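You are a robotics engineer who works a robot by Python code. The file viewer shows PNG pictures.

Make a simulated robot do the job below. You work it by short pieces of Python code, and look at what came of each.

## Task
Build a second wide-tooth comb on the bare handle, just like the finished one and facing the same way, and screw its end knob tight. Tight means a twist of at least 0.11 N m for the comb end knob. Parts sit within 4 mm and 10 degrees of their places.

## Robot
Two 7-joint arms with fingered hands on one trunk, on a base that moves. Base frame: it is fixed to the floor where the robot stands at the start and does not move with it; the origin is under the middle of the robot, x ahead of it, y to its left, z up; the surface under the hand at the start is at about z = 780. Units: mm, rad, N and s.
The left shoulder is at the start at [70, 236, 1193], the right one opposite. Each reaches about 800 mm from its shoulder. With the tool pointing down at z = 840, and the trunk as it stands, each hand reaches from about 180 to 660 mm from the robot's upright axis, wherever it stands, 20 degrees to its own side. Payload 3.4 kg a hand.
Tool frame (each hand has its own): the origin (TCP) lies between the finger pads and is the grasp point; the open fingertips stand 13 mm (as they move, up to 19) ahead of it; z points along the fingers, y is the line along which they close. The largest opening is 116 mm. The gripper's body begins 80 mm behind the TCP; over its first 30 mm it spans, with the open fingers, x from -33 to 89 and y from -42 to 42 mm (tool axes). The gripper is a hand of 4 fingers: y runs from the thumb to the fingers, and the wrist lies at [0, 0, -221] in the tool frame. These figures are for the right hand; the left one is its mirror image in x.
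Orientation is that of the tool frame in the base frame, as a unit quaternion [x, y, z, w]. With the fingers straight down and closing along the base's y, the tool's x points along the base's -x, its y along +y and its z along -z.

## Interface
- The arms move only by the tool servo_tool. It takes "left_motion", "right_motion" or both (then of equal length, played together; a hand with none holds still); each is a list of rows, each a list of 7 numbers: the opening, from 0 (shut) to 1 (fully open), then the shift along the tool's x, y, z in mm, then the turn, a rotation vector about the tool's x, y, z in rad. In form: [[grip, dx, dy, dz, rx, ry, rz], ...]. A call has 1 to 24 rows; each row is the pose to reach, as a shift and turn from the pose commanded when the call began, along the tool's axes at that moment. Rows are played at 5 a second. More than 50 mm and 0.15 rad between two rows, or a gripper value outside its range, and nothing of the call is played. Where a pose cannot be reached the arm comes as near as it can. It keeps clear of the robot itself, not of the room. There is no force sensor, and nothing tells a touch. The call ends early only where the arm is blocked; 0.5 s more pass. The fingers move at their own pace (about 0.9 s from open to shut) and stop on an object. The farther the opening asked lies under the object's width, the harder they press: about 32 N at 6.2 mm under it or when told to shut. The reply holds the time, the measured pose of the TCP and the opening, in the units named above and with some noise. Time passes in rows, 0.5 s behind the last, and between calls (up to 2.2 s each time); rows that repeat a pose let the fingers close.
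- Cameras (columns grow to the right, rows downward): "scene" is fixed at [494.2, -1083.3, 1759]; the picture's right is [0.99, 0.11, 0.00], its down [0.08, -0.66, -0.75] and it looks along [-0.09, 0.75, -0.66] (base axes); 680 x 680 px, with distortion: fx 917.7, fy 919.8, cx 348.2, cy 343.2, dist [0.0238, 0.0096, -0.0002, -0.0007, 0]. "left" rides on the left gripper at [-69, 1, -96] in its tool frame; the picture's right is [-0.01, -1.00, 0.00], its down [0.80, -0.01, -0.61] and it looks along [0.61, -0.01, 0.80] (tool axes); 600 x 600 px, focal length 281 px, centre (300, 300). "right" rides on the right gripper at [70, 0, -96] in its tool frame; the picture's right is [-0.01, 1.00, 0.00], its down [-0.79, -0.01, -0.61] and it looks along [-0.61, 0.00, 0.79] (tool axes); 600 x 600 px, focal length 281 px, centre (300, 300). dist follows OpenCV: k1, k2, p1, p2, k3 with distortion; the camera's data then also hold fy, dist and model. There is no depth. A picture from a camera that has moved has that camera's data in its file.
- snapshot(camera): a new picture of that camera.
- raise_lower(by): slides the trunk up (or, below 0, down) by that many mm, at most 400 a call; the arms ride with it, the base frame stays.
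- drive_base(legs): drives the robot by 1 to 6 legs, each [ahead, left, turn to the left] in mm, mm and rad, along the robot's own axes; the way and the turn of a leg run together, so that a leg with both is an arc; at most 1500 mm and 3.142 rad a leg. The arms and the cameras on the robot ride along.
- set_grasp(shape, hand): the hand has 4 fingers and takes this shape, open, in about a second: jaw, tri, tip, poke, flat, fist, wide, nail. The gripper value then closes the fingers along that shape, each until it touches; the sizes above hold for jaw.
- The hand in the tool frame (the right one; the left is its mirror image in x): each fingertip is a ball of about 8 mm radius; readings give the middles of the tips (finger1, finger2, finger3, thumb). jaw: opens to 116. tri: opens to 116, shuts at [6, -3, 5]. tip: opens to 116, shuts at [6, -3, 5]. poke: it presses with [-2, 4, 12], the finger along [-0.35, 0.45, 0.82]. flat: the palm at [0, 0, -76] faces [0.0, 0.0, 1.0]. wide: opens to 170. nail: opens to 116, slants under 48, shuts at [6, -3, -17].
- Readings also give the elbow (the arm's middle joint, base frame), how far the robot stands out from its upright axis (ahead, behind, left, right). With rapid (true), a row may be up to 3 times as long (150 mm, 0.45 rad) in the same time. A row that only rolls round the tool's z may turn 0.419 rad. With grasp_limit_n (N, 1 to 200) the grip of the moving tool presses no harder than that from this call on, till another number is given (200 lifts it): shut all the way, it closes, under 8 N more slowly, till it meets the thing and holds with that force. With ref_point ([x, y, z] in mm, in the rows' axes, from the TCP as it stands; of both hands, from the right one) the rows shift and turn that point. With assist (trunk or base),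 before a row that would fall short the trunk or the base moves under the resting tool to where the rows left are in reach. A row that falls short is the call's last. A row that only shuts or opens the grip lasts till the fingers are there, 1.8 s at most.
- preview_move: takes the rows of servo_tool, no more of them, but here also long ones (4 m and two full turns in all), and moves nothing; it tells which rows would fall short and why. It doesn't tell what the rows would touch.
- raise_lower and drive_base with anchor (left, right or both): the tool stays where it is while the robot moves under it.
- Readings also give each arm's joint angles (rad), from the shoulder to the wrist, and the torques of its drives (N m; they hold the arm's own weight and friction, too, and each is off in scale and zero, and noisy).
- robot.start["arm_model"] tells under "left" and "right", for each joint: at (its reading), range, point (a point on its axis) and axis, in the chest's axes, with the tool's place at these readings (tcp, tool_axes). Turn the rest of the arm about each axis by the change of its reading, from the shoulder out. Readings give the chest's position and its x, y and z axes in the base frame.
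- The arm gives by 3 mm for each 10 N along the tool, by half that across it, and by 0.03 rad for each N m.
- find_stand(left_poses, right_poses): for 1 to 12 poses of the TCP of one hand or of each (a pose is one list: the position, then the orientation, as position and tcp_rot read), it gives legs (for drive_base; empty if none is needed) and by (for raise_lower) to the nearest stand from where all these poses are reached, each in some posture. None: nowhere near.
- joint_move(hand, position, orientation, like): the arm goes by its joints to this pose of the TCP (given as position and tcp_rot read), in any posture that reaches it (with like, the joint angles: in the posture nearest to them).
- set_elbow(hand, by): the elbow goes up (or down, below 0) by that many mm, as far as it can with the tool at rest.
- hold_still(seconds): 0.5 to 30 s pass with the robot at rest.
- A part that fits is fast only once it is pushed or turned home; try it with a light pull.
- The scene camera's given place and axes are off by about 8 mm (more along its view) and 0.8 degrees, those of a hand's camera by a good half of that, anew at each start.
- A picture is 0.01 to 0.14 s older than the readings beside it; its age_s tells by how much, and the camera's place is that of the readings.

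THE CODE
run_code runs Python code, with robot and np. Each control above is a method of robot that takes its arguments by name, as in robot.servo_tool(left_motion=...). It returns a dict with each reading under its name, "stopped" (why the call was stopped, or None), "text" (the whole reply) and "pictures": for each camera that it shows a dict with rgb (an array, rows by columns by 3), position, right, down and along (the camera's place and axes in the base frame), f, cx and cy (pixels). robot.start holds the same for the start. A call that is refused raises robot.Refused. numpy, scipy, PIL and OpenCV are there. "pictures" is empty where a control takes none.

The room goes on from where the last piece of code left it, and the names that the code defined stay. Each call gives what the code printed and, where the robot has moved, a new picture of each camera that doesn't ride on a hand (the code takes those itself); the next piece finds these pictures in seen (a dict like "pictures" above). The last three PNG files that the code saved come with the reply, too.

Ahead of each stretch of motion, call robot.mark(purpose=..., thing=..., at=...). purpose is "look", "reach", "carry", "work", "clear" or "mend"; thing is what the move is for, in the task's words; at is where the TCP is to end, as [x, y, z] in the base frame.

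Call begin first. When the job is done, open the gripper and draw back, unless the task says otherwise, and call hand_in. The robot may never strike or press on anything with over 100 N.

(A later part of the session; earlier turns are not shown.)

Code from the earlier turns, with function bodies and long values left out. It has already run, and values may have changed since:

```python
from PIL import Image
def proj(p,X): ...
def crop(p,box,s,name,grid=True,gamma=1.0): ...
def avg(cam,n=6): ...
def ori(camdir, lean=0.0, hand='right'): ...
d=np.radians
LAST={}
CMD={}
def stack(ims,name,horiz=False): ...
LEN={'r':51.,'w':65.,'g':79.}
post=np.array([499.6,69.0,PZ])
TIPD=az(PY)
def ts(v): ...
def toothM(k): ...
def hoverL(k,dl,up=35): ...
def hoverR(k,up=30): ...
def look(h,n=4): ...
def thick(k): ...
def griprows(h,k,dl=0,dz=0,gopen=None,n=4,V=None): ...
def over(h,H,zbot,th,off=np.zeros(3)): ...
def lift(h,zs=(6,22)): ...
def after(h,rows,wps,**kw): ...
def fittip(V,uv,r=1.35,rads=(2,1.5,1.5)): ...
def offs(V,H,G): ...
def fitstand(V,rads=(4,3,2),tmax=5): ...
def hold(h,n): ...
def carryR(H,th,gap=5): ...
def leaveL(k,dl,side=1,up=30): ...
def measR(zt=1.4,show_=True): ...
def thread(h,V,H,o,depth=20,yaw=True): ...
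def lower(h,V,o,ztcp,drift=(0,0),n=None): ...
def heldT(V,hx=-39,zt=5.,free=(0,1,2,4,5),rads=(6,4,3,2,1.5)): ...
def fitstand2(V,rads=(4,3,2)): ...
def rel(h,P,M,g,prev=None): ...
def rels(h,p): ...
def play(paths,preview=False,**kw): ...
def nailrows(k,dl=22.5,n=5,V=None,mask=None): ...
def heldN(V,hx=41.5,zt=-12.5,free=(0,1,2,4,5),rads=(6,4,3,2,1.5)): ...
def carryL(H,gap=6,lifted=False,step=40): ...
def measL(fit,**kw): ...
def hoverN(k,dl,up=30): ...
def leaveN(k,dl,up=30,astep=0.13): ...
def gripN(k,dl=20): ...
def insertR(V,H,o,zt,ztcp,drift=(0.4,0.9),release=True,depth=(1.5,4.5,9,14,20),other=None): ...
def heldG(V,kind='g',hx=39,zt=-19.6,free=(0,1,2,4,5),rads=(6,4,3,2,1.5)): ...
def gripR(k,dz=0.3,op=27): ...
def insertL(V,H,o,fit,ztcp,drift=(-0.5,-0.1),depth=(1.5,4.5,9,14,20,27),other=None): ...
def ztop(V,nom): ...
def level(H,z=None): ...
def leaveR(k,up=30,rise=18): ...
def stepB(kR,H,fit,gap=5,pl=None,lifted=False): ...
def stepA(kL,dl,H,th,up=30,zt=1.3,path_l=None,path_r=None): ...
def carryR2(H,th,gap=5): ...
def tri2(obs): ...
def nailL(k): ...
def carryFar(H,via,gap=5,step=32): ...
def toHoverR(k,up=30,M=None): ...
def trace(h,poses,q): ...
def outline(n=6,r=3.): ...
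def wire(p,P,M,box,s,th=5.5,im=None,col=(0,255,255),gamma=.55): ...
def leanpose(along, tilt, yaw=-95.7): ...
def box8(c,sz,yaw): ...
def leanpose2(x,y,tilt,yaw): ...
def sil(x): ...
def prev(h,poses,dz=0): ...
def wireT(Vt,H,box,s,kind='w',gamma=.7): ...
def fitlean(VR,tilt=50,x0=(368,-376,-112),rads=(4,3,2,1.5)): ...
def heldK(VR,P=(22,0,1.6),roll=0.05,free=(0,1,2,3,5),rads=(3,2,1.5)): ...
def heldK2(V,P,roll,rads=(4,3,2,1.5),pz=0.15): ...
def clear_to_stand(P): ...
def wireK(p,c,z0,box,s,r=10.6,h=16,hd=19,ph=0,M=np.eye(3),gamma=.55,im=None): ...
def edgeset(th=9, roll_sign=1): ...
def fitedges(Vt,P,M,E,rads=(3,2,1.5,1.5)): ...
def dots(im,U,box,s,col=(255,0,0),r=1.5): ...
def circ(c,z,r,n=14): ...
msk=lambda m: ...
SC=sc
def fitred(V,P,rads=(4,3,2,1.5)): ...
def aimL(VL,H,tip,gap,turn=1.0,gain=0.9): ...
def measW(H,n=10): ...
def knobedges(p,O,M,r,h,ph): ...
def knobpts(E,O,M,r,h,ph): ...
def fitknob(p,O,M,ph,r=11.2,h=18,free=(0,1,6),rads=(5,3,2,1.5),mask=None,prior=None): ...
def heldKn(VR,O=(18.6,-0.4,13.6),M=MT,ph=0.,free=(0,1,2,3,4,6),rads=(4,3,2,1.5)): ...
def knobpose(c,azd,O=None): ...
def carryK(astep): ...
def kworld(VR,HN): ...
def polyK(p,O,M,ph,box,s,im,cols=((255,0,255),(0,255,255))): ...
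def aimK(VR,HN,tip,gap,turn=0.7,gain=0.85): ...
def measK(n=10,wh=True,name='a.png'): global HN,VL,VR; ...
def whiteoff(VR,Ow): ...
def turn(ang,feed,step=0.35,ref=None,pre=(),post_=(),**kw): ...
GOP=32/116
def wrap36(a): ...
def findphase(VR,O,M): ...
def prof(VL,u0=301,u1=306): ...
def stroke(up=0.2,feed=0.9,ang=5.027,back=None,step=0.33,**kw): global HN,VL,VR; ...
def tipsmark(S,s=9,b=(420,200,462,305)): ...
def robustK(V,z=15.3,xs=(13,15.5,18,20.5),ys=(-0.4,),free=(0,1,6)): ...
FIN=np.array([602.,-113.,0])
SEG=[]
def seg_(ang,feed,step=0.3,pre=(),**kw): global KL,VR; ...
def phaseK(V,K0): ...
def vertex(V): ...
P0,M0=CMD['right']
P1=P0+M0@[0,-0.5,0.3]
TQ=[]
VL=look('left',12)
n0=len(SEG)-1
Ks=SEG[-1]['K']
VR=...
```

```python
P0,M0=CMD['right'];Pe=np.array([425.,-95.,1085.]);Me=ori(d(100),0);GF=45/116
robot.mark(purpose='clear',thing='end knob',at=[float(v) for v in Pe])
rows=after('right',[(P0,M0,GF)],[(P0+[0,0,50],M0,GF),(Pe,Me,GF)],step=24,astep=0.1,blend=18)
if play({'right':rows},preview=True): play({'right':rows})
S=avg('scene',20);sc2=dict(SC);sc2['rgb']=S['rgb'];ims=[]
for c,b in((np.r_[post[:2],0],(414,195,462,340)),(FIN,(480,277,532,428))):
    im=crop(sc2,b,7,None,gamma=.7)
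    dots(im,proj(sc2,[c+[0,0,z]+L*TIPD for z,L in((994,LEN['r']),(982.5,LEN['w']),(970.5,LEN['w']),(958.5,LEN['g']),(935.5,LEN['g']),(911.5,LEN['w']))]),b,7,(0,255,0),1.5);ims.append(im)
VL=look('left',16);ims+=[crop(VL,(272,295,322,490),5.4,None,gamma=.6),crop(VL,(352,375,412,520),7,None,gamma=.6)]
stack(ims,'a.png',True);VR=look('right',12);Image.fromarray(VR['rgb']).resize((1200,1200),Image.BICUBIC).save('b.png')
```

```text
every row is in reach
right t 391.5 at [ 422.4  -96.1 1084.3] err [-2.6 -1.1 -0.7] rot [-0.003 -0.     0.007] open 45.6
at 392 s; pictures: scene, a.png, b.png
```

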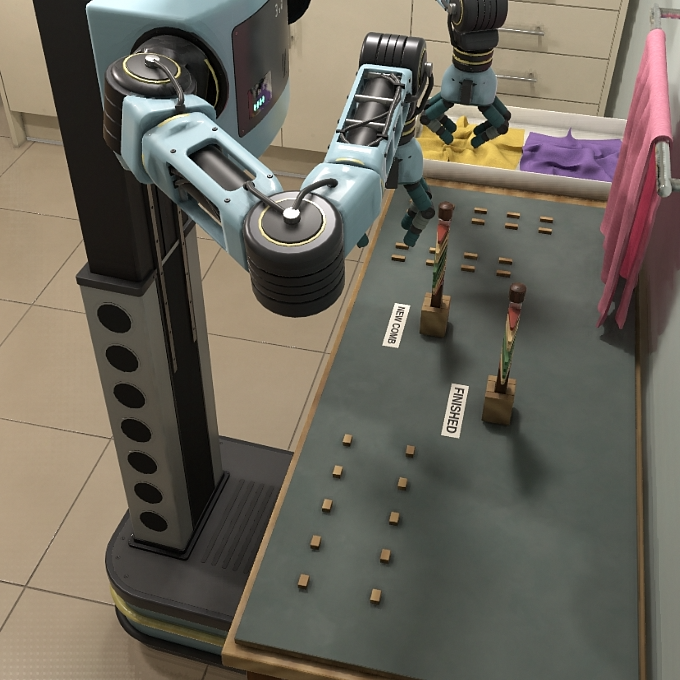

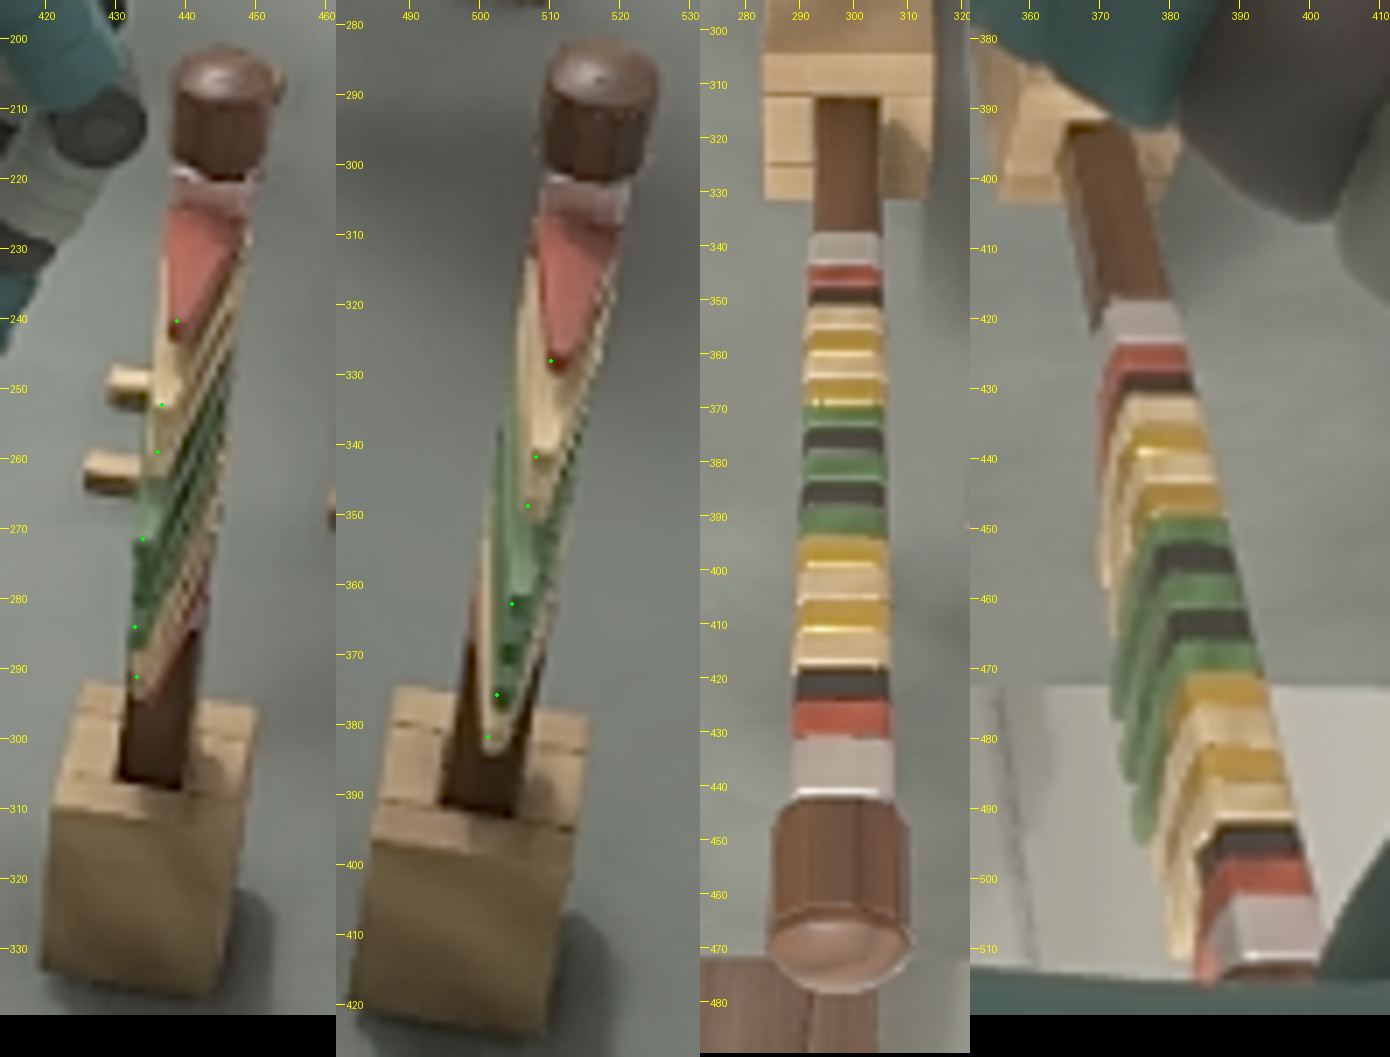

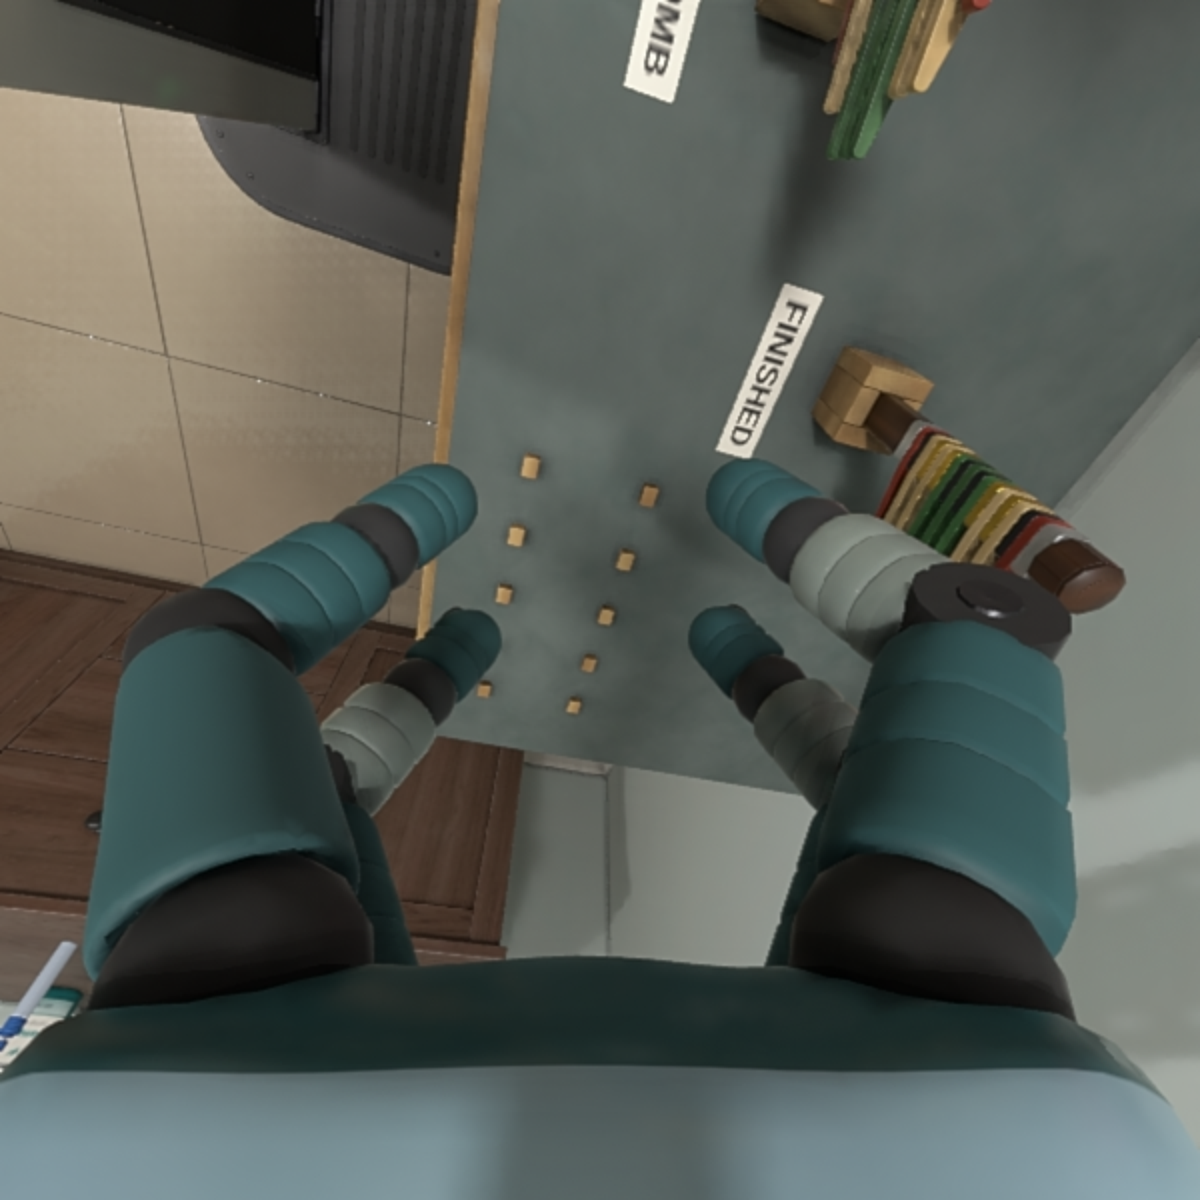

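Request:
hand_in()

```text
Handed in.
```

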